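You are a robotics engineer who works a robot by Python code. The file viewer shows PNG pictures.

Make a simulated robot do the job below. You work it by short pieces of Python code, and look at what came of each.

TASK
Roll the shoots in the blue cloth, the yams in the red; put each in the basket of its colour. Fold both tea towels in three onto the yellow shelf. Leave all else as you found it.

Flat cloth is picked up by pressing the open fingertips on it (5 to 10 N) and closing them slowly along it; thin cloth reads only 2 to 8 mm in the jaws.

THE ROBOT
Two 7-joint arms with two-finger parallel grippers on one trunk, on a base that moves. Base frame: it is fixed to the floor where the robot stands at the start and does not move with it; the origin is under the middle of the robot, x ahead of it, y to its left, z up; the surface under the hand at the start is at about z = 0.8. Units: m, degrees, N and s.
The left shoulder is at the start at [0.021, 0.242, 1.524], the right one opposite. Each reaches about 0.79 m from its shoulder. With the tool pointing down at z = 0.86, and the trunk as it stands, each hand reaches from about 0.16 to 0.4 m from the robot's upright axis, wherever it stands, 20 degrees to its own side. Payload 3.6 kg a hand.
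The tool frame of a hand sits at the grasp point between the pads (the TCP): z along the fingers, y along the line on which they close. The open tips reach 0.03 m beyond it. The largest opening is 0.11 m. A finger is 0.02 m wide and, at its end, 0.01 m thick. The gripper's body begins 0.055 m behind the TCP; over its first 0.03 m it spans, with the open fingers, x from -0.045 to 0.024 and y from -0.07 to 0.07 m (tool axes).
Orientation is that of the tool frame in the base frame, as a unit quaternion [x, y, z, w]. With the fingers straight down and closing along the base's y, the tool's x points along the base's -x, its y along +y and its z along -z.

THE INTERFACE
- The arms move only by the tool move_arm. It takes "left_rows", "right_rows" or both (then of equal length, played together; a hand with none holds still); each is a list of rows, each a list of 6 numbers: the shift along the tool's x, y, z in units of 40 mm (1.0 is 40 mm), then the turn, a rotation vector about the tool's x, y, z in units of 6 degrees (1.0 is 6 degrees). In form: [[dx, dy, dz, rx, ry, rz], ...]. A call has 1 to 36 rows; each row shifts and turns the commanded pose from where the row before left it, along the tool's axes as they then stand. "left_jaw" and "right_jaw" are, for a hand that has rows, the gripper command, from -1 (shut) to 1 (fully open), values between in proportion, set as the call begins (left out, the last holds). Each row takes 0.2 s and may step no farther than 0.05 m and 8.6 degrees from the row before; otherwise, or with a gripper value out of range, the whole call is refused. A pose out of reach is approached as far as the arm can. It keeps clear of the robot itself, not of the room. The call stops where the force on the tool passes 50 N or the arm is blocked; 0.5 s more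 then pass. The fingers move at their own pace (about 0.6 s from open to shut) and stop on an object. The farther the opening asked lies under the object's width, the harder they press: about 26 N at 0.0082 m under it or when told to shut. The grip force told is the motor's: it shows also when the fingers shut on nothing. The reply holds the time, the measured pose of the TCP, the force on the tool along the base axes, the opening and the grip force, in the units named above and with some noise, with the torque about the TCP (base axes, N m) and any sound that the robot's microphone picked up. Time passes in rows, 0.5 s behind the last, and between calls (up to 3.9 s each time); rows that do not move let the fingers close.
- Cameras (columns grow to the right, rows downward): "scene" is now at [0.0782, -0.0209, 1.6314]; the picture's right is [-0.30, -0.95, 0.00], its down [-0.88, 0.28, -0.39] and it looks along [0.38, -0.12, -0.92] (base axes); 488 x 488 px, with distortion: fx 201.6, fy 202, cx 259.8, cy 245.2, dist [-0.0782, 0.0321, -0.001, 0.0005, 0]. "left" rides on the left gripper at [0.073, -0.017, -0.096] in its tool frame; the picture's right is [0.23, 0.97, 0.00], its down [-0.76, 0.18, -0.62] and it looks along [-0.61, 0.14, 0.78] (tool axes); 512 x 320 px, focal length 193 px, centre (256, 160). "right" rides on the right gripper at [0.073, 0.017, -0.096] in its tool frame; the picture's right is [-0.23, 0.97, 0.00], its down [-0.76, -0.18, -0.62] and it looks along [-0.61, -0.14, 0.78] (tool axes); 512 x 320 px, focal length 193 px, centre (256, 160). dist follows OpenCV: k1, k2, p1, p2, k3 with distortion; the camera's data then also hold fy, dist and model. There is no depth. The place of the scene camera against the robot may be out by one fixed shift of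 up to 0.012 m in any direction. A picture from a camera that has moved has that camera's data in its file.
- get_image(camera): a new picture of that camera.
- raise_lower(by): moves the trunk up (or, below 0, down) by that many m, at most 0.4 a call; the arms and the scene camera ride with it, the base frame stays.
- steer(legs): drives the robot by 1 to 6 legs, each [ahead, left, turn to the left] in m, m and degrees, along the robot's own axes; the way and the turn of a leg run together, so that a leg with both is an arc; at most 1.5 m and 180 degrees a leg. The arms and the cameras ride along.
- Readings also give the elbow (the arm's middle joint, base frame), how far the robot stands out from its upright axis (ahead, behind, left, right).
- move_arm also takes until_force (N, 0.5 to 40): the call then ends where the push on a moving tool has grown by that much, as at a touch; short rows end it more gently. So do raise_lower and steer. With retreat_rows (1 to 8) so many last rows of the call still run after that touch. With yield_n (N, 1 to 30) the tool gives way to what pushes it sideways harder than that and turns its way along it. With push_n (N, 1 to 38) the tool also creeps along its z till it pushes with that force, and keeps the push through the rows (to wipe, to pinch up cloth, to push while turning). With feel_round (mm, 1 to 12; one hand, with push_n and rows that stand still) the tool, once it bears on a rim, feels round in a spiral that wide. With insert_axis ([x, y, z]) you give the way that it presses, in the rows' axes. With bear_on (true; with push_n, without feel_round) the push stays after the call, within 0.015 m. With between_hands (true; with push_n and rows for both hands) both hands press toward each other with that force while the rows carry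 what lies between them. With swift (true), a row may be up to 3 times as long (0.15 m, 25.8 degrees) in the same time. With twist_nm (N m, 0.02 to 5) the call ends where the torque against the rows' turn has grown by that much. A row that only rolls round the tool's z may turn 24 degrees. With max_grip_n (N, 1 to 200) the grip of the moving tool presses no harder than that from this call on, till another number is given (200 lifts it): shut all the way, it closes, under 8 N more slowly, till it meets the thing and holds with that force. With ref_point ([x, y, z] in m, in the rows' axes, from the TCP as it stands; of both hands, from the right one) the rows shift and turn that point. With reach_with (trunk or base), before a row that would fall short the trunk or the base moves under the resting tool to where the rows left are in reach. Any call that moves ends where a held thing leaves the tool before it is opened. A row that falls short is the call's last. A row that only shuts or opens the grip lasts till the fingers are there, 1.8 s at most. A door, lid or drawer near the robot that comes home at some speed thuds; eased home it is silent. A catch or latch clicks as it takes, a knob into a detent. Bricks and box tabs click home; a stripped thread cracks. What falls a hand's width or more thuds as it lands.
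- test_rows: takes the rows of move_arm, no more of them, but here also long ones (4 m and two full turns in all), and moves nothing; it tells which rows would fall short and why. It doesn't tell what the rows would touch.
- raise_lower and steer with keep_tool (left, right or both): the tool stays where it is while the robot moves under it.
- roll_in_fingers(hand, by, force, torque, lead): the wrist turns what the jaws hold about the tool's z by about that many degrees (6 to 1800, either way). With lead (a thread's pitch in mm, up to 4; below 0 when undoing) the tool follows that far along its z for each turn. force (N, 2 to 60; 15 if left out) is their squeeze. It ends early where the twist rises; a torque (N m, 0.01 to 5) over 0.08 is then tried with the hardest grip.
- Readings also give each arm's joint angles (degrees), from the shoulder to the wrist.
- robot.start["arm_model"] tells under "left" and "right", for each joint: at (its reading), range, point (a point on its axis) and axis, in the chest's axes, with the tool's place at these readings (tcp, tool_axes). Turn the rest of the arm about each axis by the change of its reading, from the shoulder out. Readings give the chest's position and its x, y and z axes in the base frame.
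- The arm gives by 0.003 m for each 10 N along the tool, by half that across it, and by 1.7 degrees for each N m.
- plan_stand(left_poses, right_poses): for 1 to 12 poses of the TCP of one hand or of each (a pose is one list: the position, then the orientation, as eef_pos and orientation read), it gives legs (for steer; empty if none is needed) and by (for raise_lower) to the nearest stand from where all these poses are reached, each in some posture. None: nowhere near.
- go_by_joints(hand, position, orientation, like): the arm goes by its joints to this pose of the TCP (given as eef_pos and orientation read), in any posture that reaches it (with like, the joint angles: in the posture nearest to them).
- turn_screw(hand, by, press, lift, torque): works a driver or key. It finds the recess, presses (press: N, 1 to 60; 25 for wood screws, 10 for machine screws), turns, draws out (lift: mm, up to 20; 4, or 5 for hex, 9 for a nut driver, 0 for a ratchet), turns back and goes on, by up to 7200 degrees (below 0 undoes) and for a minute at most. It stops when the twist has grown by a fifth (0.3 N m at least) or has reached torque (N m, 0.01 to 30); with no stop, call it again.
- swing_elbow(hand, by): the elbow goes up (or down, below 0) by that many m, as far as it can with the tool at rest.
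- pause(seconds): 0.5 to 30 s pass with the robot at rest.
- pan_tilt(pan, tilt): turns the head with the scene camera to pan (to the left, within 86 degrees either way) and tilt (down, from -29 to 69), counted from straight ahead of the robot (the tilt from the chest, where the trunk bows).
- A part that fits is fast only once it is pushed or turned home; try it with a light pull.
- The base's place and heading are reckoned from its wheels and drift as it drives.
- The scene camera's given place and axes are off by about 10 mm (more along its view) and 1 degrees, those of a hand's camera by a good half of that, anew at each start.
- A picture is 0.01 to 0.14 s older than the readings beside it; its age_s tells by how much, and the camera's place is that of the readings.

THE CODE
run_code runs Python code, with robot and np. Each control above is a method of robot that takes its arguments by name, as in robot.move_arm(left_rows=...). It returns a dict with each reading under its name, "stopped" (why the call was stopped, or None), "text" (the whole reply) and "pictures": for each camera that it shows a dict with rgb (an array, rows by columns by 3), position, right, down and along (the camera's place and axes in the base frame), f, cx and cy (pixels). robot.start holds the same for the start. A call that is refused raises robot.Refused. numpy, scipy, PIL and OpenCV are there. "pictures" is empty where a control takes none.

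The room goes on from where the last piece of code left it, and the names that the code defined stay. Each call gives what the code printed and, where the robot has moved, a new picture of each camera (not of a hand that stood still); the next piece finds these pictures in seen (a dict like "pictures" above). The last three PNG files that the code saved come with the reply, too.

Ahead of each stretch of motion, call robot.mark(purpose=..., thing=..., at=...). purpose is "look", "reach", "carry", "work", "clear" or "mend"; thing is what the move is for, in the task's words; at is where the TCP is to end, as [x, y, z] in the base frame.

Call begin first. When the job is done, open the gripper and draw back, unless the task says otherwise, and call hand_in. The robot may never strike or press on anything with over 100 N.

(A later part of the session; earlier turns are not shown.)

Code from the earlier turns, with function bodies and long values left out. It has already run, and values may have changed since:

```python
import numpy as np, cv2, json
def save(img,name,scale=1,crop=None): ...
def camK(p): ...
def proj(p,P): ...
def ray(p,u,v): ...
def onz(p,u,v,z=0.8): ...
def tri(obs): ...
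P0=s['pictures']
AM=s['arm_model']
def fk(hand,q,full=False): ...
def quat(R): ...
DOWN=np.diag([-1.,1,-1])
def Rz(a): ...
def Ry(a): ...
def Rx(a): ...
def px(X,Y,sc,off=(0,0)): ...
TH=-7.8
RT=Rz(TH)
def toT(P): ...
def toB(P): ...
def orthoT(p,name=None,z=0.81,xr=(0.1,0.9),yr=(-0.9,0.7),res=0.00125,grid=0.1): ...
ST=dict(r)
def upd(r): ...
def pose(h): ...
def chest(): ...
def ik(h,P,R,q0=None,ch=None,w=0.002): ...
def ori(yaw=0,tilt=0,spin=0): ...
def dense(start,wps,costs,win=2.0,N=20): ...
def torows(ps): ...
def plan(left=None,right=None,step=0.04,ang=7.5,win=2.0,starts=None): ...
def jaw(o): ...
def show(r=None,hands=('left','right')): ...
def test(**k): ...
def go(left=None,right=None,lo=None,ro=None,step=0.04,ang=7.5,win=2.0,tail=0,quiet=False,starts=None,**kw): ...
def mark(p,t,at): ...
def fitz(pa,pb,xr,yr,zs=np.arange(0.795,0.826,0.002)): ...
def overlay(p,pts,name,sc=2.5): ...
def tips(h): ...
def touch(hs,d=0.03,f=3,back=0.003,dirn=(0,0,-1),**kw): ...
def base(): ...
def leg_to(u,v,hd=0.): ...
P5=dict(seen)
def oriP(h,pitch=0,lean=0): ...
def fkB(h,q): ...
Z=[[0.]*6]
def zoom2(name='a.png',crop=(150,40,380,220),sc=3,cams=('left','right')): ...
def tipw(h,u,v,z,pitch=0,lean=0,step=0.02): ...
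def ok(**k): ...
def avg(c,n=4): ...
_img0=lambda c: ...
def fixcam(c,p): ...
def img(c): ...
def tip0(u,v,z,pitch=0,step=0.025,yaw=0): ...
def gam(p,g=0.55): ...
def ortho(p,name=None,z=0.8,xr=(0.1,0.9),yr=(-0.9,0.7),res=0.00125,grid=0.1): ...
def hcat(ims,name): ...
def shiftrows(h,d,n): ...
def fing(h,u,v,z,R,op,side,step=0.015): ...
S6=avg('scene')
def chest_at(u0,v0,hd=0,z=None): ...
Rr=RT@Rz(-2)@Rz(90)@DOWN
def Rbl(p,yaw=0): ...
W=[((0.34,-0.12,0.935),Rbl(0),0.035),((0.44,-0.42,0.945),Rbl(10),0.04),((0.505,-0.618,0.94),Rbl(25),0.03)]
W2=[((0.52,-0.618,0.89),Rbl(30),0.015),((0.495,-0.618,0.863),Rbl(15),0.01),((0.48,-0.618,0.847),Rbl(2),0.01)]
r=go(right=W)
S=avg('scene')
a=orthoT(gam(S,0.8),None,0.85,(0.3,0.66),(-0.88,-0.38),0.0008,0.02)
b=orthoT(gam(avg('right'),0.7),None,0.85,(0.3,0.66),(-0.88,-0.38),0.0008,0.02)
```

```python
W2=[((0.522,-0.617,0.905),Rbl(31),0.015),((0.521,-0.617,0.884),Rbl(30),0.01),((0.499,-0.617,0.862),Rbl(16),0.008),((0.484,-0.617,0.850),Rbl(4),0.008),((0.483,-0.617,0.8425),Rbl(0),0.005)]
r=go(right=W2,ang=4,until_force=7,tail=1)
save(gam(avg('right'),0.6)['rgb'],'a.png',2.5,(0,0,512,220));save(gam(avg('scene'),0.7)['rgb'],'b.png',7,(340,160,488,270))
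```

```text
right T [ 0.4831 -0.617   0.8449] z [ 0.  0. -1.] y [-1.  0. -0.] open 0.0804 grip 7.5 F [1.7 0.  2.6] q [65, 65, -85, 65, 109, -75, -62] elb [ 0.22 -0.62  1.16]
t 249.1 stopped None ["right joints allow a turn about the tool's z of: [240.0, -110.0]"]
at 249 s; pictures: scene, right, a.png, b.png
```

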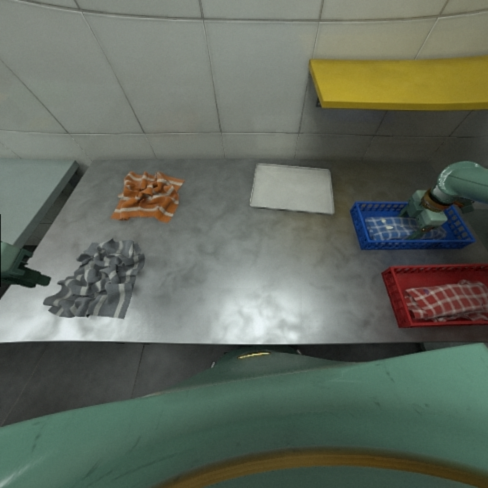

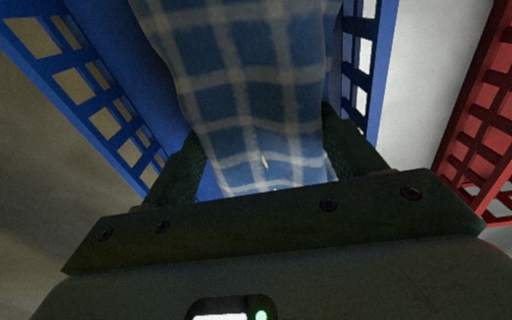

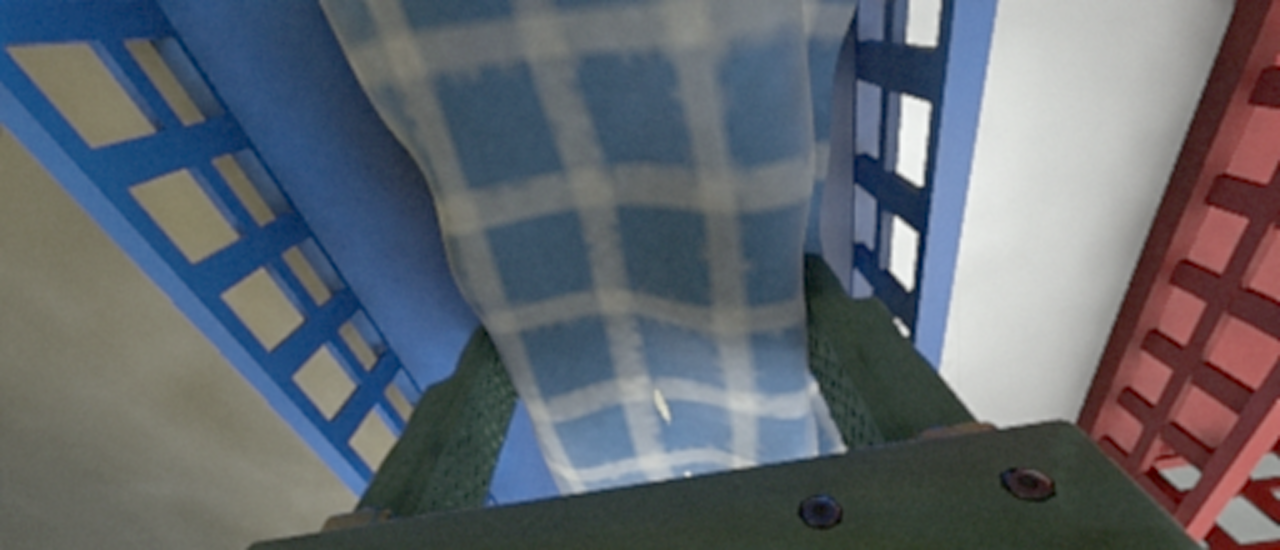

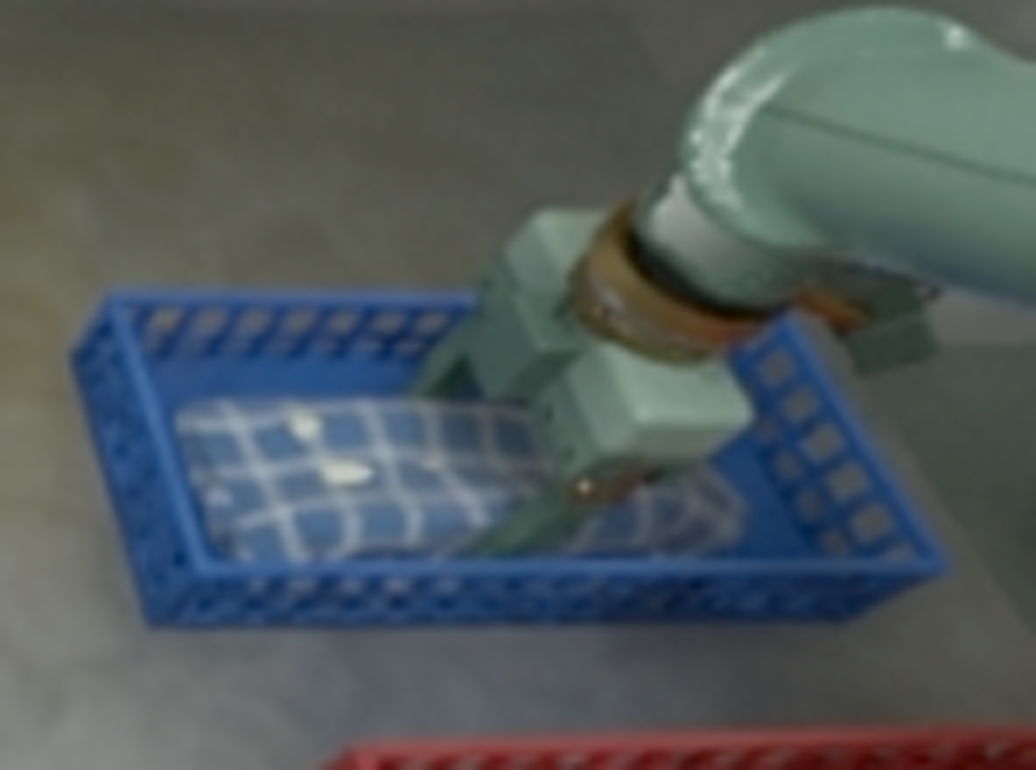

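```python
mark('clear','the blue roll',(0.45,-0.64,0.96))
r=go(right=[((0.486,-0.617,0.8455),Rbl(0))],ro=0.092,win=1,tail=2,quiet=True)
r=go(right=[((0.486,-0.617,0.905),Rbl(0),0.02),((0.46,-0.665,0.955),Rbl(5),0.035)])
save(gam(avg('right'),0.6)['rgb'],'a.png',4,(120,0,400,200));save(gam(avg('scene'),0.7)['rgb'],'b.png',7,(340,170,488,340))
```

```text
right T [ 0.4601 -0.6649  0.9551] z [ 0.09 -0.01 -1.  ] y [-1.   -0.   -0.09] open 0.0923 grip 0.0 F [ 0.6  0.1 -0.7] q [71, 82, -80, 79, 112, -84, -60] elb [ 0.16 -0.66  1.22]
t 252.0 stopped None ["right joints allow a turn about the tool's z of: [230.0, -110.0]"]
at 252 s; pictures: scene, right, a.png, b.png
```

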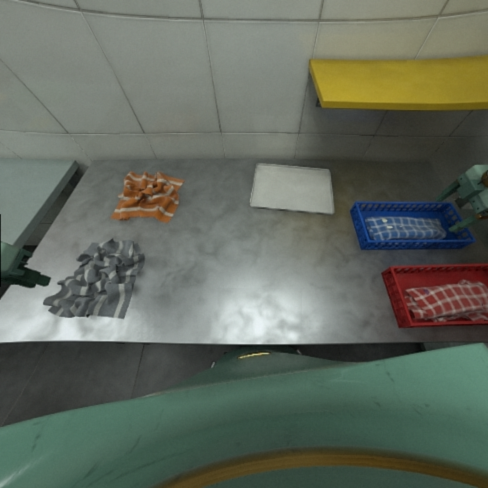

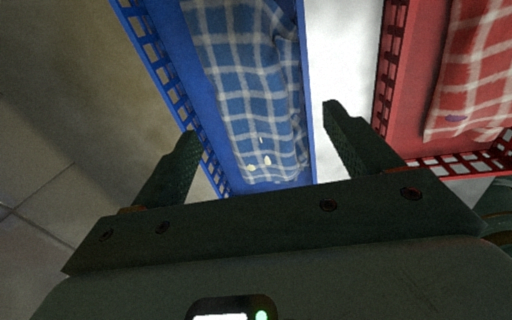

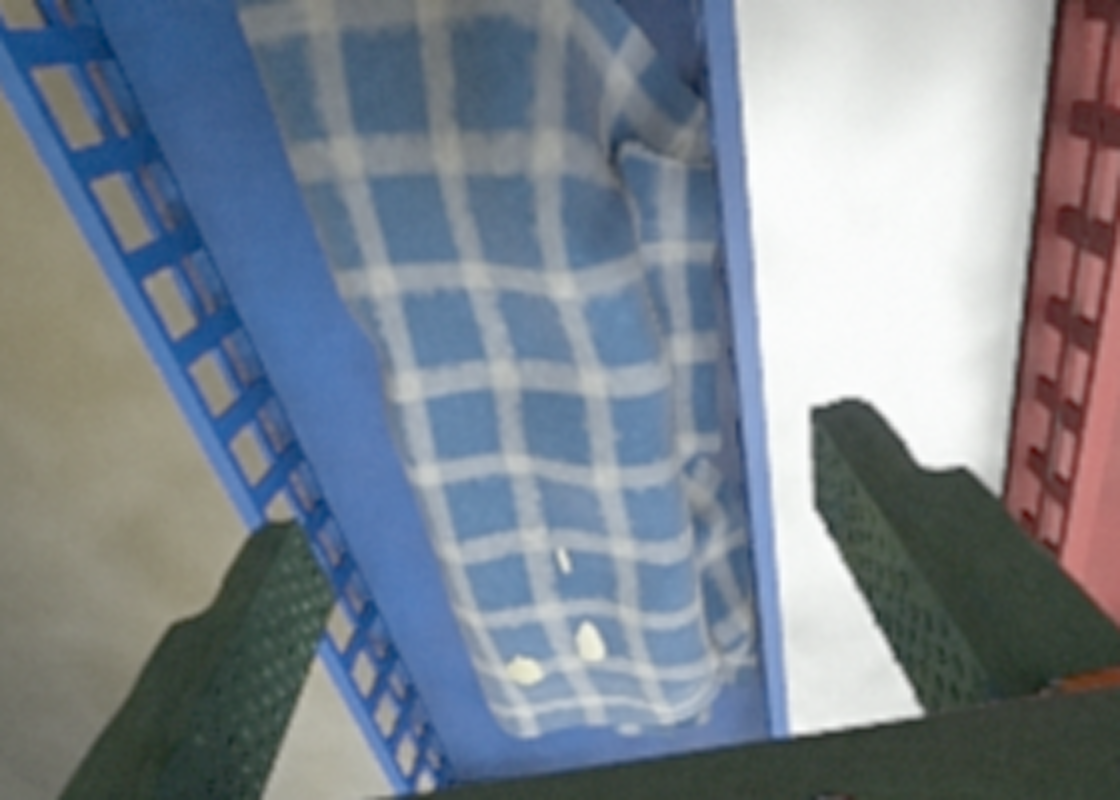

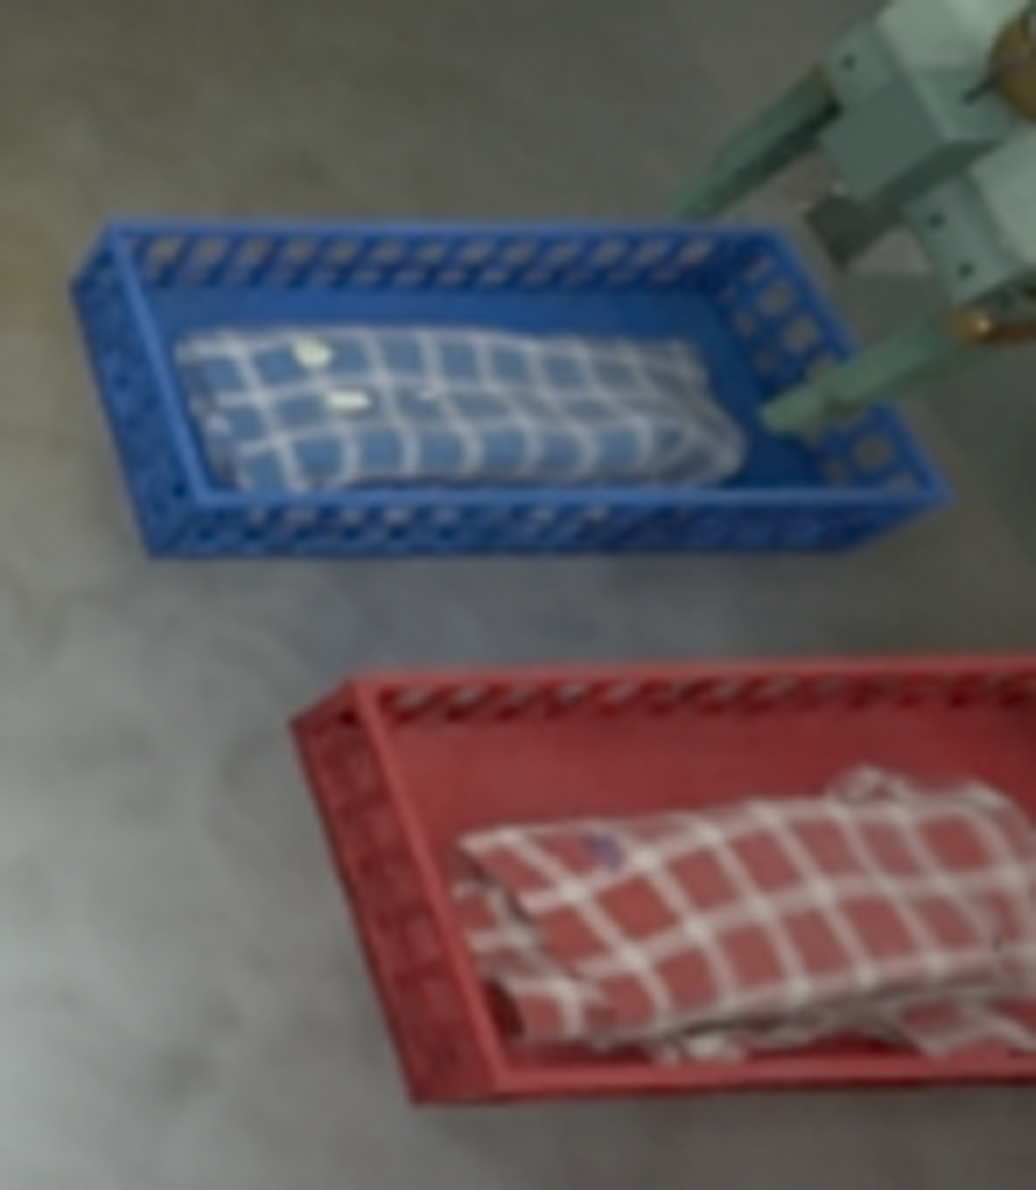

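```python
S=avg('scene',6);L=avg('left',4)
orthoT(gam(S,0.8),'a.png',0.812,(0.12,0.85),(0.1,0.62),0.0007,0.05)
save(gam(L,0.8)['rgb'],'b.png',5,(110,0,350,200))
save(gam(P0['left'],0.8)['rgb'],'c.png',4.5,(230,0,512,230))
```

```text
at 252 s; pictures: a.png, b.png, c.png
```

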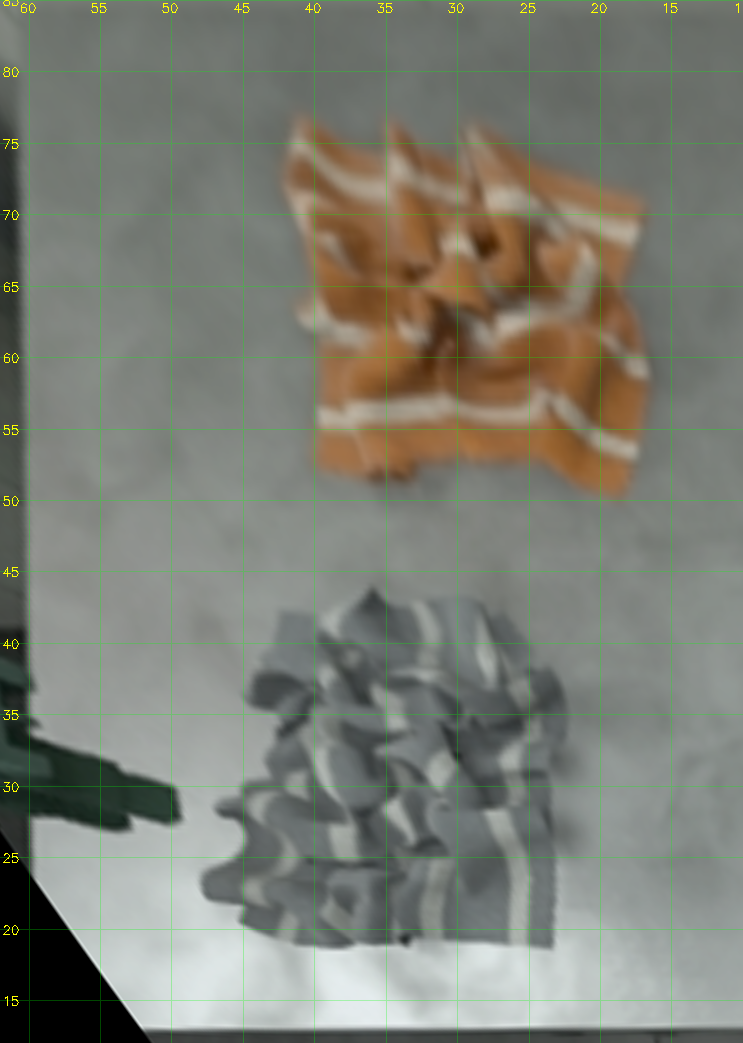

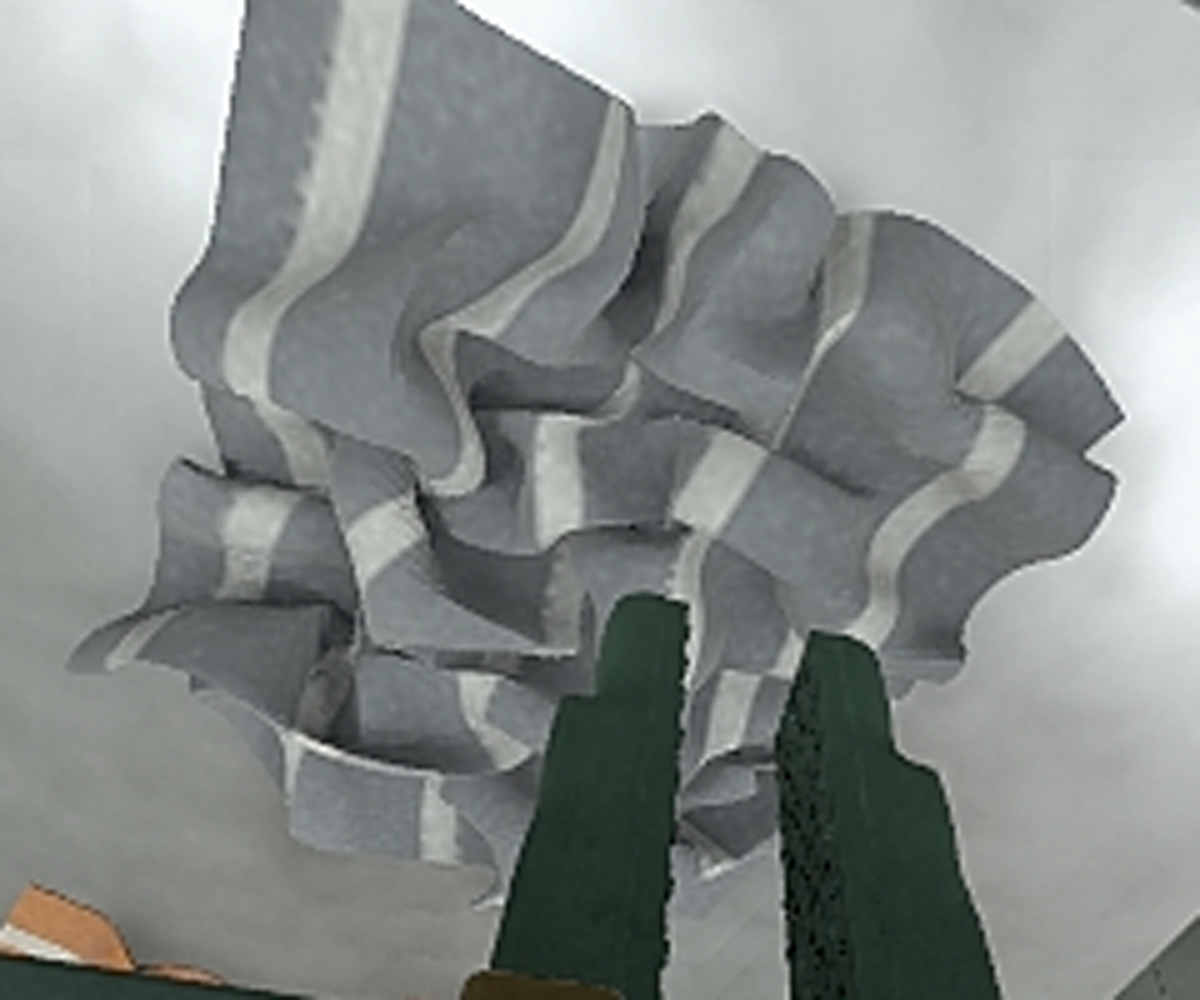

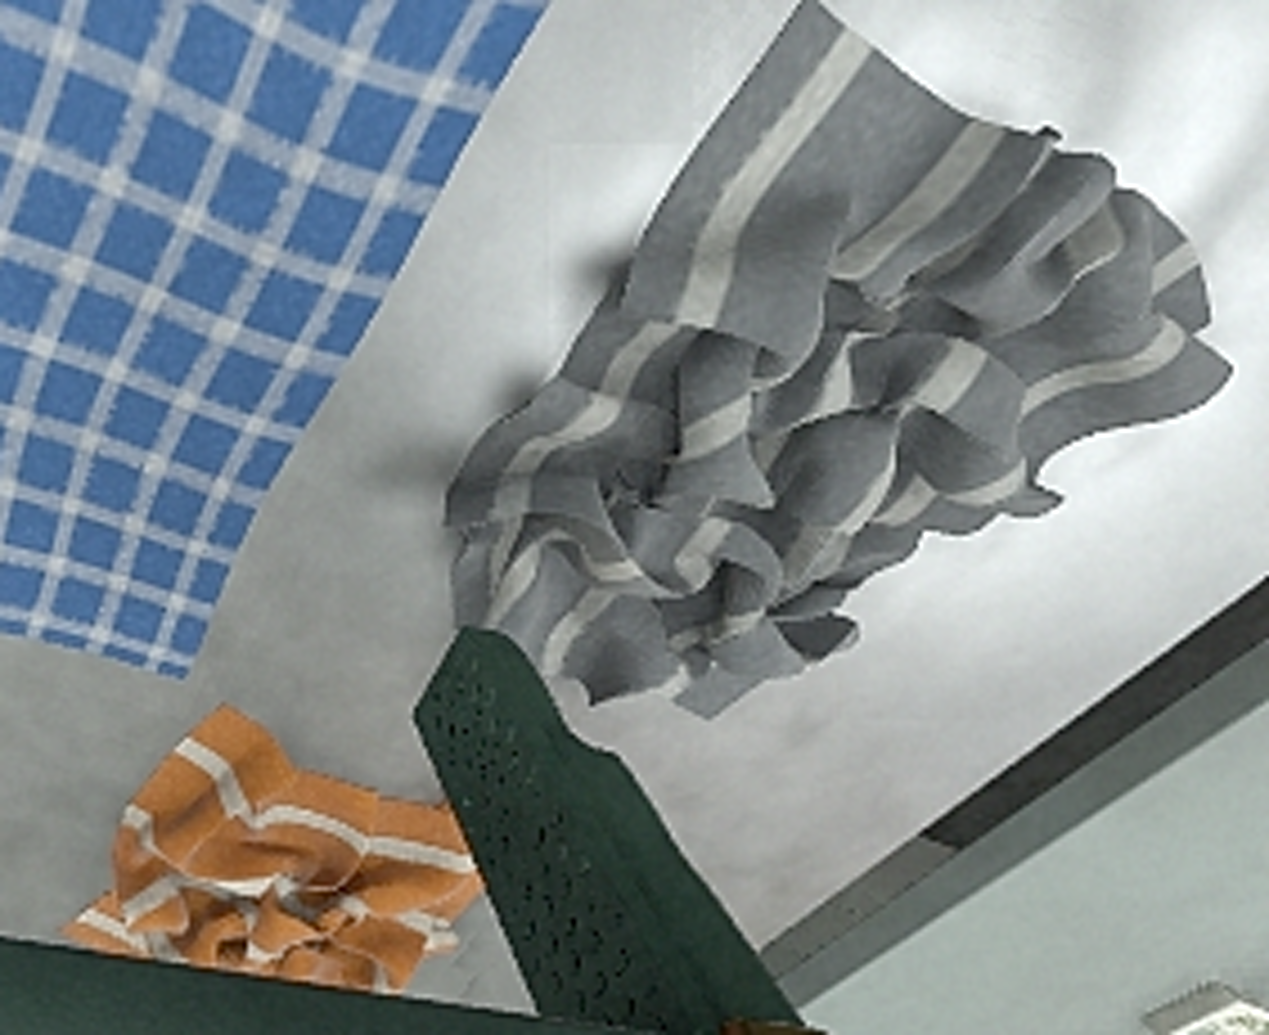

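```python
save(gam(P5['scene'],0.5)['rgb'],'a.png',2.6,(0,200,488,400))
save(gam(P5['right'],0.5)['rgb'],'b.png',4,(260,0,512,230))
save(gam(S,0.5)['rgb'],'c.png',2.6,(0,300,488,450))
print(ST['stands out'])
for P in[(0.20,0.45,0.83),(0.75,-0.83,1.2)]:
    print(robot.plan_stand(**{('left_poses' if P[1]>0 else 'right_poses'):[[float(x) for x in np.r_[toB(P),quat(ori(0,0 if P[1]>0 else 55))]]]})['text'])
```

```text
[0.48, 0.3, 0.62, 0.68]
legs: []
by: 0.0
legs: [[0.0, -0.3, 0.0], [0.0, 0.0, 15.0]]
by: 0.0
at 252 s; pictures: scene, a.png, b.png, c.png
```

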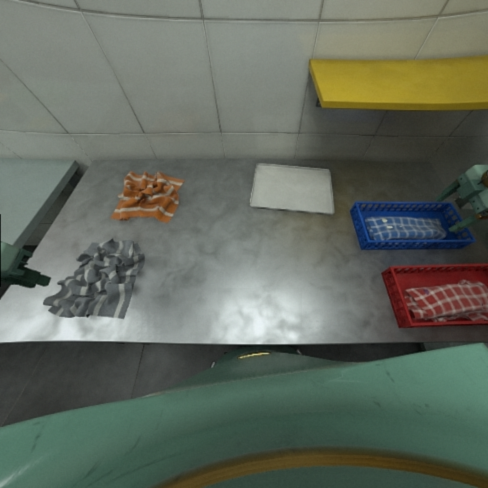

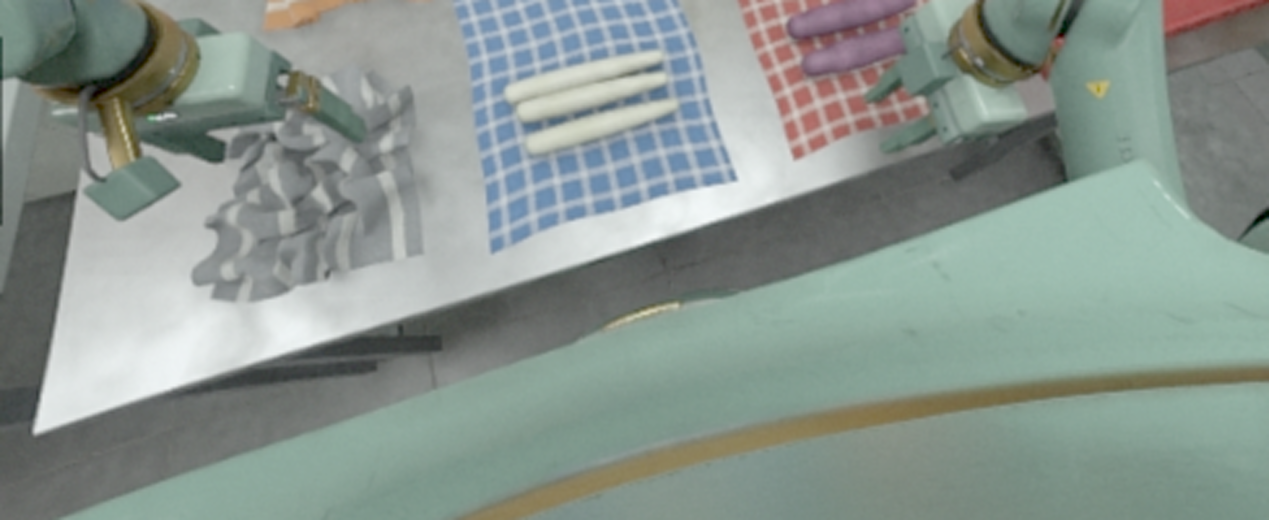

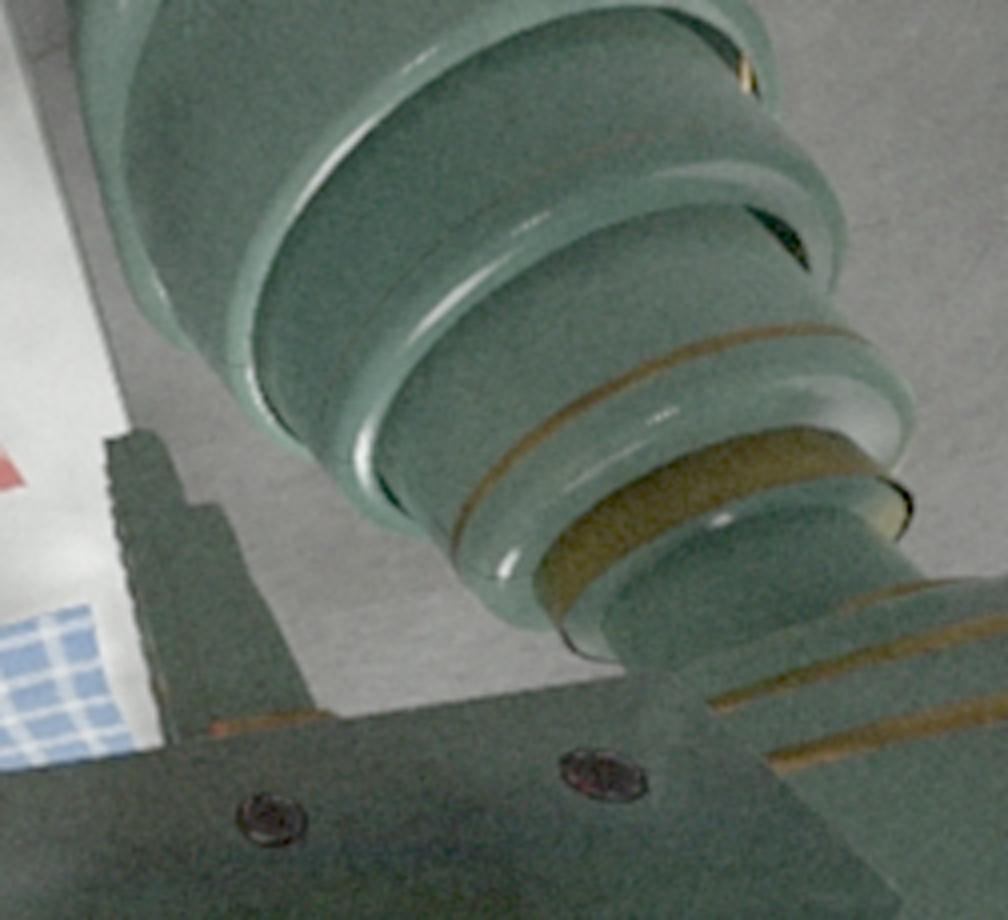

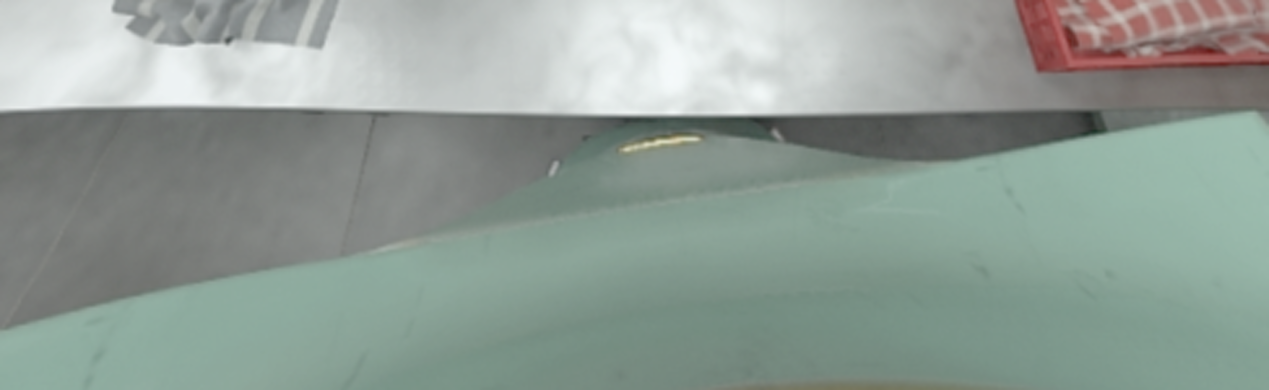

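```python
for a,b in[(440,343),(375,368),(952,178)]: print(toT(onz(P5['scene'],*px(a,b,2.6,(0,200)),0.0)).round(2))
print(toT(onz(S6,*px(145,1135,4,(290,0)),0.0)).round(2))
```

```text
[0.19 0.56 0.  ]
[0.18 0.72 0.  ]
[ 0.19 -0.83  0.  ]
[ 0.19 -0.84  0.  ]
at 252 s; pictures: none, as the robot has not moved
```

```python
S=avg('scene',6);Lp=avg('left',6)
save(S['rgb'],'s.png',2)
save(Lp['rgb'],'l.png',2)
orthoT(Lp,'o.png',0.805,(0.12,0.85),(0.05,0.62),0.0008,0.05)
show();print(base(),chest())
```

```text
left T [0.2396 0.3599 0.9696] z [ 0.  0. -1.] y [-0.17  0.99 -0.  ] open 0.016 grip 0.1 F [-0.4 -0.2 -0.2] q [83, 90, -93, 116, 110, -90, 55] elb [-0.03  0.42  1.23]
right T [ 0.4601 -0.6649  0.9551] z [ 0.09 -0.01 -1.  ] y [-1.   -0.   -0.09] open 0.0923 grip 0.0 F [ 0.6  0.1 -0.7] q [71, 82, -80, 79, 112, -84, -60] elb [ 0.16 -0.66  1.22]
(array([-0.0367, -0.138 ]), 8.2) (array([-0.0214, -0.1336,  1.2442]), array([[ 9.948e-01, -6.600e-03,  1.012e-01],
       [ 6.500e-03,  1.000e+00,  6.000e-04],
       [-1.012e-01,  0.000e+00,  9.949e-01]]))
at 252 s; pictures: s.png, l.png, o.png
```

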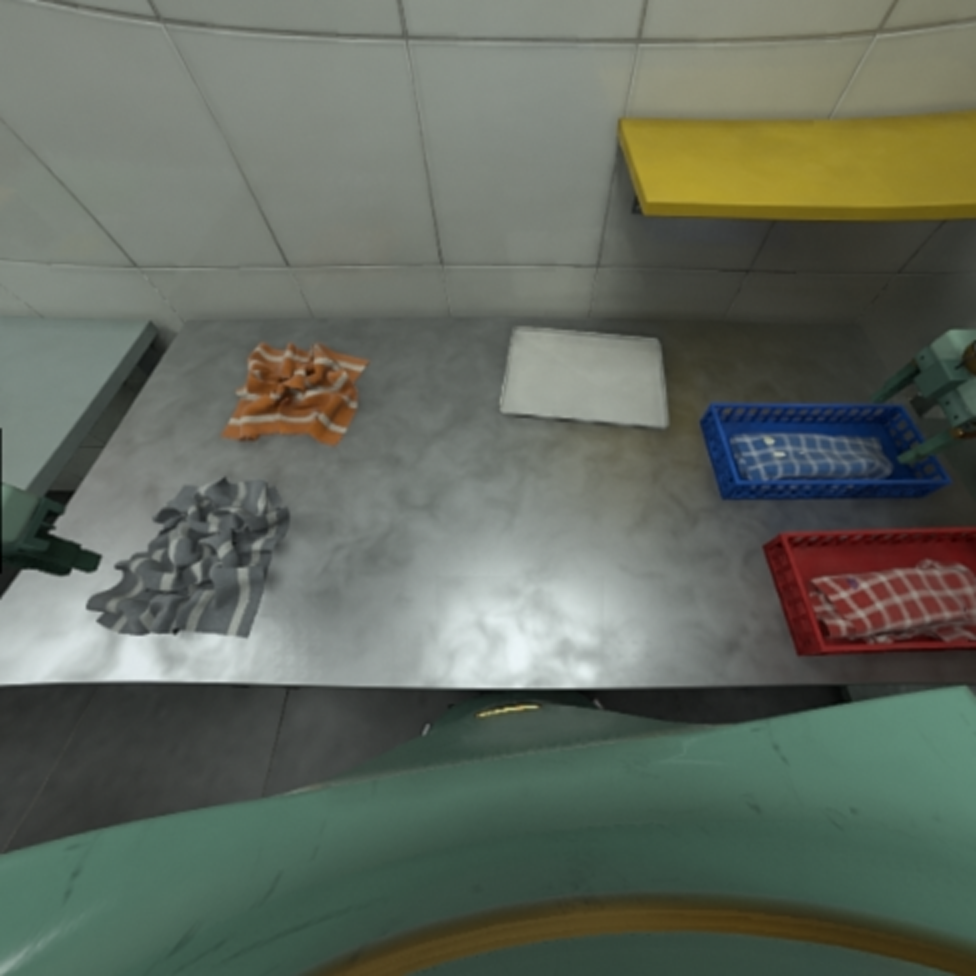

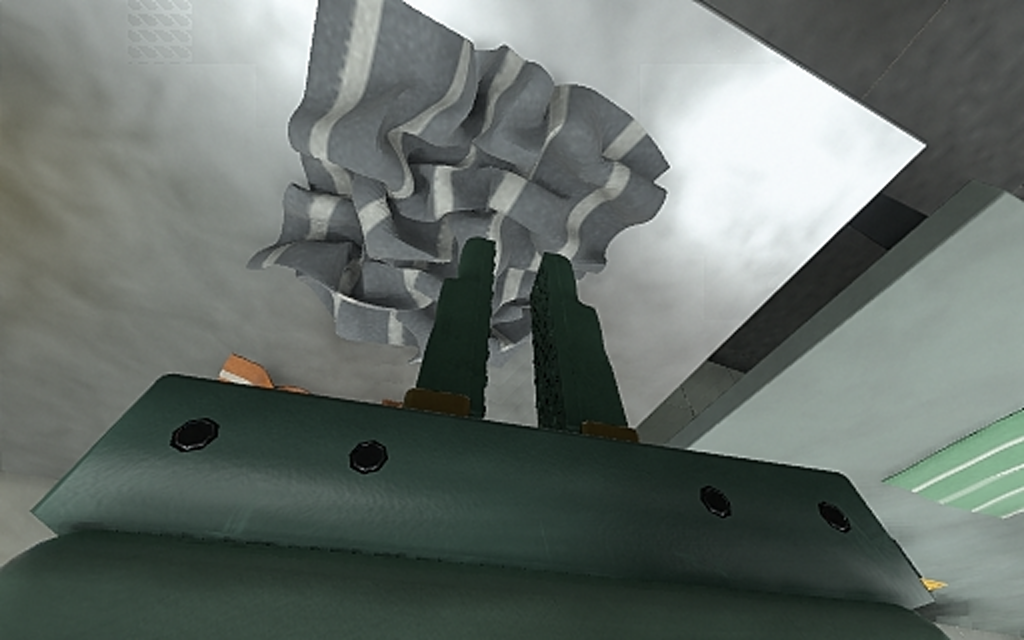

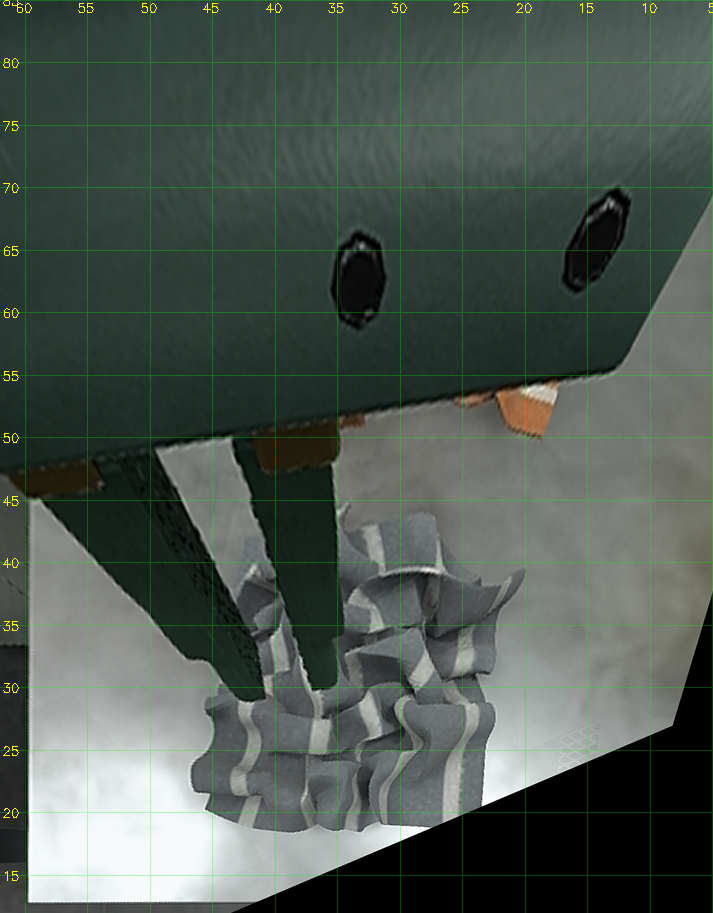

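```python
save(gam(Lp,0.8) if False else Lp['rgb'],'l.png',6,(225,15,350,145))
S=avg('scene',12)
save(S['rgb'],'s.png',9,(35,230,155,330))
```

```text
at 252 s; pictures: l.png, s.png
```

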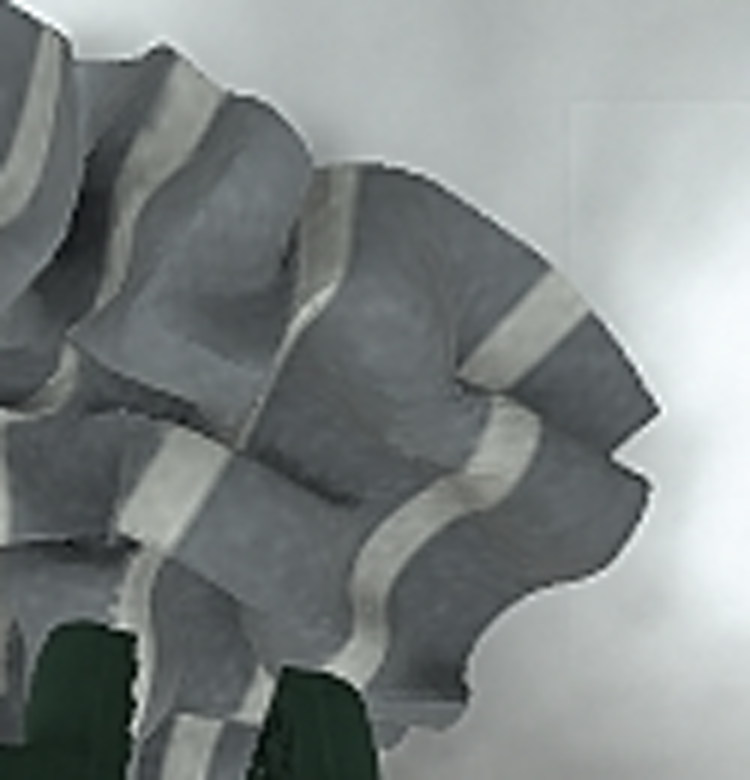

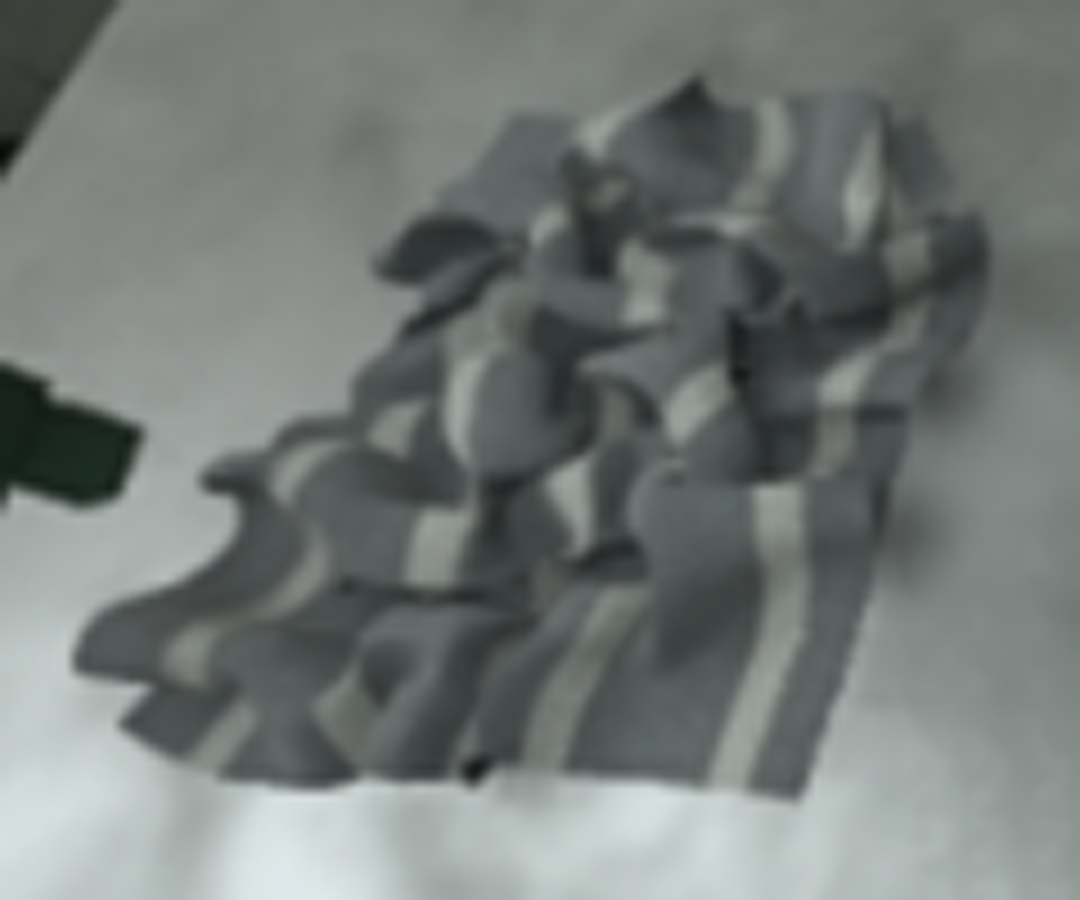

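```python
def t2(a,b): 
    X,e=tri([(Lp,*px(*a,6,(225,15))),(S,*px(*b,9,(35,230)))]);return toT(X).round(4),e
for n,a,b in[('corner',(660,410),(118,722)),('ridge end',(652,487),(76,660)),('stripe at edge',(570,288),(205,770)),('stripe ridge',(515,415),(185,660)),('stripe2 edge',(338,166),(355,762))]:
    print(n,t2(a,b),toT(onz(Lp,*px(*a,6,(225,15)),0.803)).round(4),toT(onz(S,*px(*b,9,(35,230)),0.803)).round(4))
print(toT(onz(S,*px(803,799,9,(35,230)),0.803)).round(4),toT(onz(S,*px(728,788,9,(35,230)),0.803)).round(4),toT(onz(S,*px(545,770,9,(35,230)),0.803)).round(4))
```

```text
corner (array([0.2034, 0.452 , 0.8135]), [0.0017, 0.0017]) [0.203  0.4572 0.803 ] [0.2071 0.4631 0.803 ]
ridge end (array([0.2149, 0.4486, 0.8372]), [0.0032, 0.0032]) [0.2178 0.4662 0.803 ] [0.226  0.4868 0.803 ]
stripe at edge (array([0.1908, 0.4222, 0.8096]), [0.0011, 0.0011]) [0.1901 0.4247 0.803 ] [0.193  0.4287 0.803 ]
stripe ridge (array([0.2141, 0.4151, 0.8385]), [0.0038, 0.0038]) [0.2164 0.4284 0.803 ] [0.2261 0.4527 0.803 ]
stripe2 edge (array([0.1905, 0.3675, 0.8204]), [0.0022, 0.0022]) [0.1896 0.3704 0.803 ] [0.1958 0.3834 0.803 ]
[0.1879 0.2383 0.803 ] [0.1905 0.2629 0.803 ] [0.1944 0.3226 0.803 ]
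at 252 s; pictures: none, as the robot has not moved
```

```python
def chk(h,wps,ch,q0=None):
    q=np.array(ST[h+'_joint angles'] if q0 is None else q0,float)
    for w in wps:
        q,e,a,pts=ik(h,toB(w[0]),w[1],q,ch)
        print(h,np.round(w[0],3),'err',round(e,4),round(a,1),'q',np.round(q).astype(int).tolist(),'elb',toT(pts[3]).round(2))
    return q
ch=chest_at(-0.12,0.26,0)
qs={}
for h,v in(('left',0.435),('right',0.255)):
    p,R=pose(h)
    w=[tipw(h,0.217,v,0.90),tipw(h,0.217,v,0.80),tipw(h,0.30,v,1.10,20)]
    qs[h]=chk(h,w,ch)
print(AM['left']['range'])
c,C=chest_at(0.0,-0.425,0);c=c.copy();c[2]=1.47
C=Rz(TH)@Ry(0)
for h,v in(('left',-0.30),('right',-0.55)):
    w=[tipw(h,0.45,v,1.57,45),tipw(h,0.755,v,1.57,75),tipw(h,0.62,v,1.43,60),tipw(h,0.755,v,1.29,70),tipw(h,0.62,v,1.15,20),tipw(h,0.62,v,1.145,0)]
    chk(h,w,(c,C),qs[h])
```

```text
left [0.217 0.435 0.93 ] err 0.0 0.0 q [78, 48, -97, 128, 99, -99, 22] elb [0.15 0.71 1.17]
left [0.217 0.435 0.83 ] err 0.0 0.0 q [66, 44, -100, 116, 82, -88, 15] elb [0.14 0.7  1.12]
left [0.29  0.435 1.128] err 0.0 0.0 q [108, 49, -90, 130, 117, -108, 26] elb [0.15 0.72 1.29]
right [0.217 0.255 0.93 ] err 0.0 0.0 q [84, 14, -101, 110, 104, -97, 39] elb [ 0.23 -0.03  1.17]
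right [0.217 0.255 0.83 ] err 0.0 0.0 q [72, 12, -106, 100, 88, -89, 31] elb [ 0.21 -0.02  1.11]
right [0.29  0.255 1.128] err 0.0 0.0 q [113, 14, -94, 113, 118, -105, 41] elb [ 0.23 -0.03  1.33]
[[-66.0, 170.0], [-23.0, 147.0], [-147.0, 147.0], [2.0, 144.0], [-164.0, 164.0], [-164.0, 164.0], [-172.0, 172.0]]
left [ 0.429 -0.3    1.591] err 0.0 0.0 q [131, 36, -84, 116, 128, -117, 28] elb [ 0.25 -0.02  1.65]
left [ 0.726 -0.3    1.578] err 0.0 0.0 q [113, 20, -99, 70, 62, -62, -4] elb [ 0.33 -0.1   1.58]
left [ 0.594 -0.3    1.445] err 0.0 0.0 q [114, 33, -107, 108, 70, -82, 22] elb [ 0.31 -0.04  1.58]
left [ 0.727 -0.3    1.3  ] err 0.0 0.0 q [92, 19, -114, 72, 32, -56, 26] elb [ 0.36 -0.11  1.47]
left [ 0.61  -0.3    1.178] err 0.0 0.0 q [85, 21, -104, 73, 93, -74, -10] elb [ 0.35 -0.1   1.44]
left [ 0.62  -0.3    1.175] err 0.0 0.0 q [80, 6, -93, 37, 116, -96, -30] elb [ 0.36 -0.18  1.42]
right [ 0.429 -0.55   1.591] err 0.0 0.0 q [131, 36, -84, 115, 128, -117, 28] elb [ 0.25 -0.83  1.65]
right [ 0.726 -0.55   1.578] err 0.0 0.0 q [113, 20, -99, 69, 62, -62, -4] elb [ 0.33 -0.75  1.58]
right [ 0.594 -0.55   1.445] err 0.0 0.0 q [114, 32, -107, 108, 71, -82, 22] elb [ 0.31 -0.81  1.58]
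right [ 0.727 -0.55   1.3  ] err 0.0 0.0 q [92, 18, -114, 72, 32, -56, 27] elb [ 0.36 -0.74  1.47]
right [ 0.61  -0.55   1.178] err 0.0 0.0 q [85, 21, -104, 73, 93, -74, -10] elb [ 0.35 -0.75  1.44]
right [ 0.62  -0.55   1.175] err 0.0 0.0 q [80, 6, -93, 36, 116, -96, -30] elb [ 0.36 -0.67  1.42]
at 252 s; pictures: none, as the robot has not moved
```

```python
mark('reach','grey tea towel',(0.24,0.36,0.969))
r=upd(robot.steer(legs=[leg_to(-0.12,0.26,0)],keep_tool='left'));show(r);print(base())
S=avg('scene',6);orthoT(S,'o.png',0.805,(0.1,0.85),(-0.05,0.62),0.0008,0.05)
```

```text
left T [0.2367 0.3692 0.9696] z [ 0. -0. -1.] y [-0.18  0.98 -0.  ] open 0.016 grip 0.1 F [-0.4 -0.3 -0.1] q [88, 33, -99, 121, 108, -99, 130] elb [0.2  0.65 1.2 ]
right T [ 0.3013 -0.3237  0.9547] z [ 0.08 -0.02 -1.  ] y [-0.99  0.13 -0.08] open 0.0923 grip 0.1 F [ 0.4  0.1 -0.6] q [71, 81, -80, 79, 112, -84, -60] elb [ 0.01 -0.28  1.22]
t 260.5 stopped None []
(array([-0.1268,  0.2615]), 0.6)
at 261 s; pictures: scene, right, left, o.png
```

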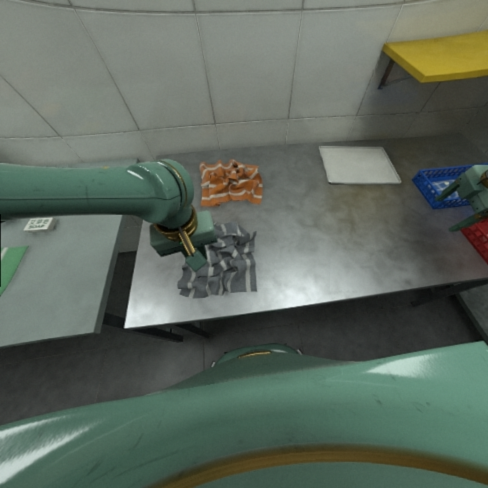

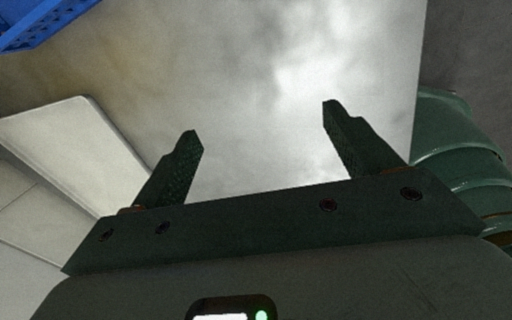

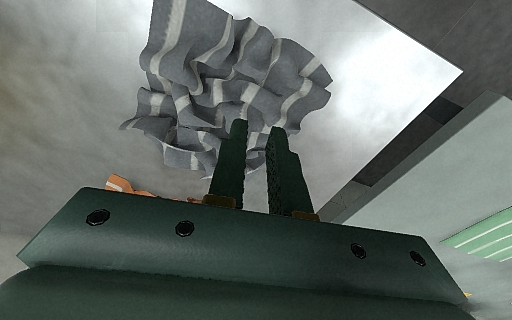

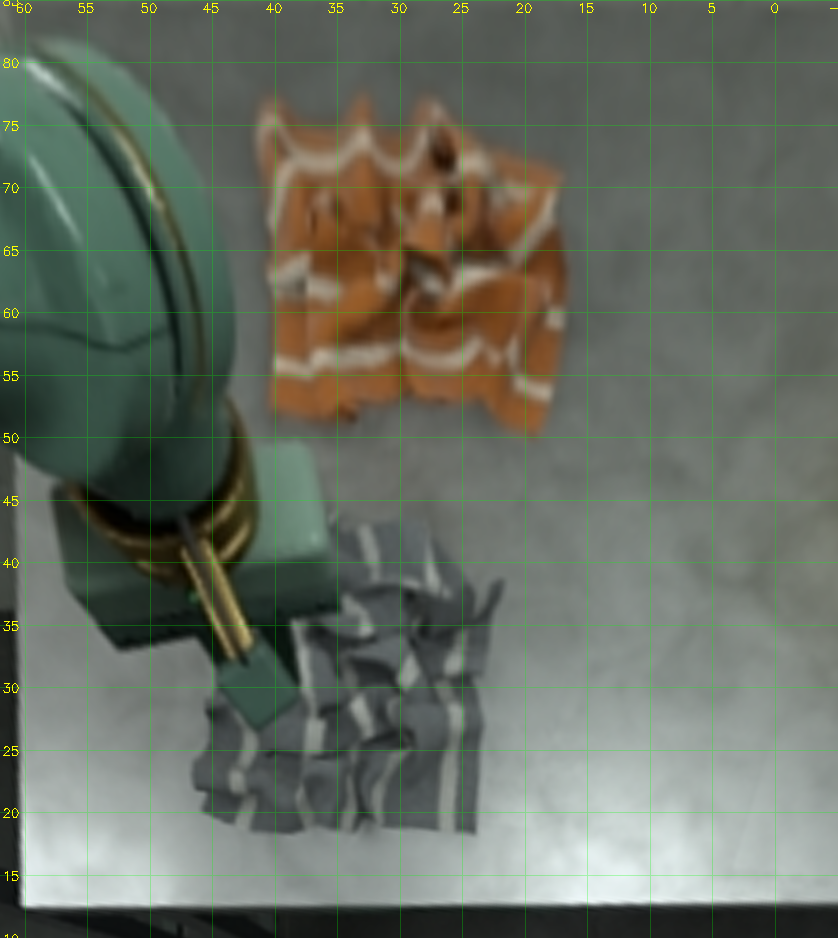

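```python
WL=[tipw('left',0.215,0.437,0.875,step=0.04)]
WR=[tipw('right',0.213,0.257,0.86,step=0.04)]
if ok(left=WL,right=WR):
    mark('reach','grey tea towel',WL[0][0])
    go(left=WL,right=WR,lo=0.042,ro=0.038)
Lp=avg('left');Rp=avg('right')
a=orthoT(Lp,'ol.png',0.804,(0.14,0.34),(0.32,0.54),0.0003,0.02)
b=orthoT(Rp,'or.png',0.803,(0.14,0.34),(0.17,0.39),0.0003,0.02)
```

```text
left T [0.2145 0.4374 0.9045] z [-0.  0. -1.] y [ 1.  0. -0.] open 0.042 grip 0.1 F [-0.6 -0.7  0.1] q [72, 46, -94, 125, 95, -99, 21] elb [0.14 0.71 1.15]
right T [0.2132 0.2566 0.8893] z [-0. -0. -1.] y [-1.    0.01  0.  ] open 0.0384 grip 0.0 F [ 0.5 -0.2 -0.5] q [71, 15, -96, 108, 96, -104, 38] elb [ 0.21 -0.03  1.11]
t 265.0 stopped None ["left joints allow a turn about the tool's z of: [190.0, -150.0]", "right joints allow a turn about the tool's z of: [130.0, -210.0]"]
at 265 s; pictures: scene, right, left, ol.png, or.png
```

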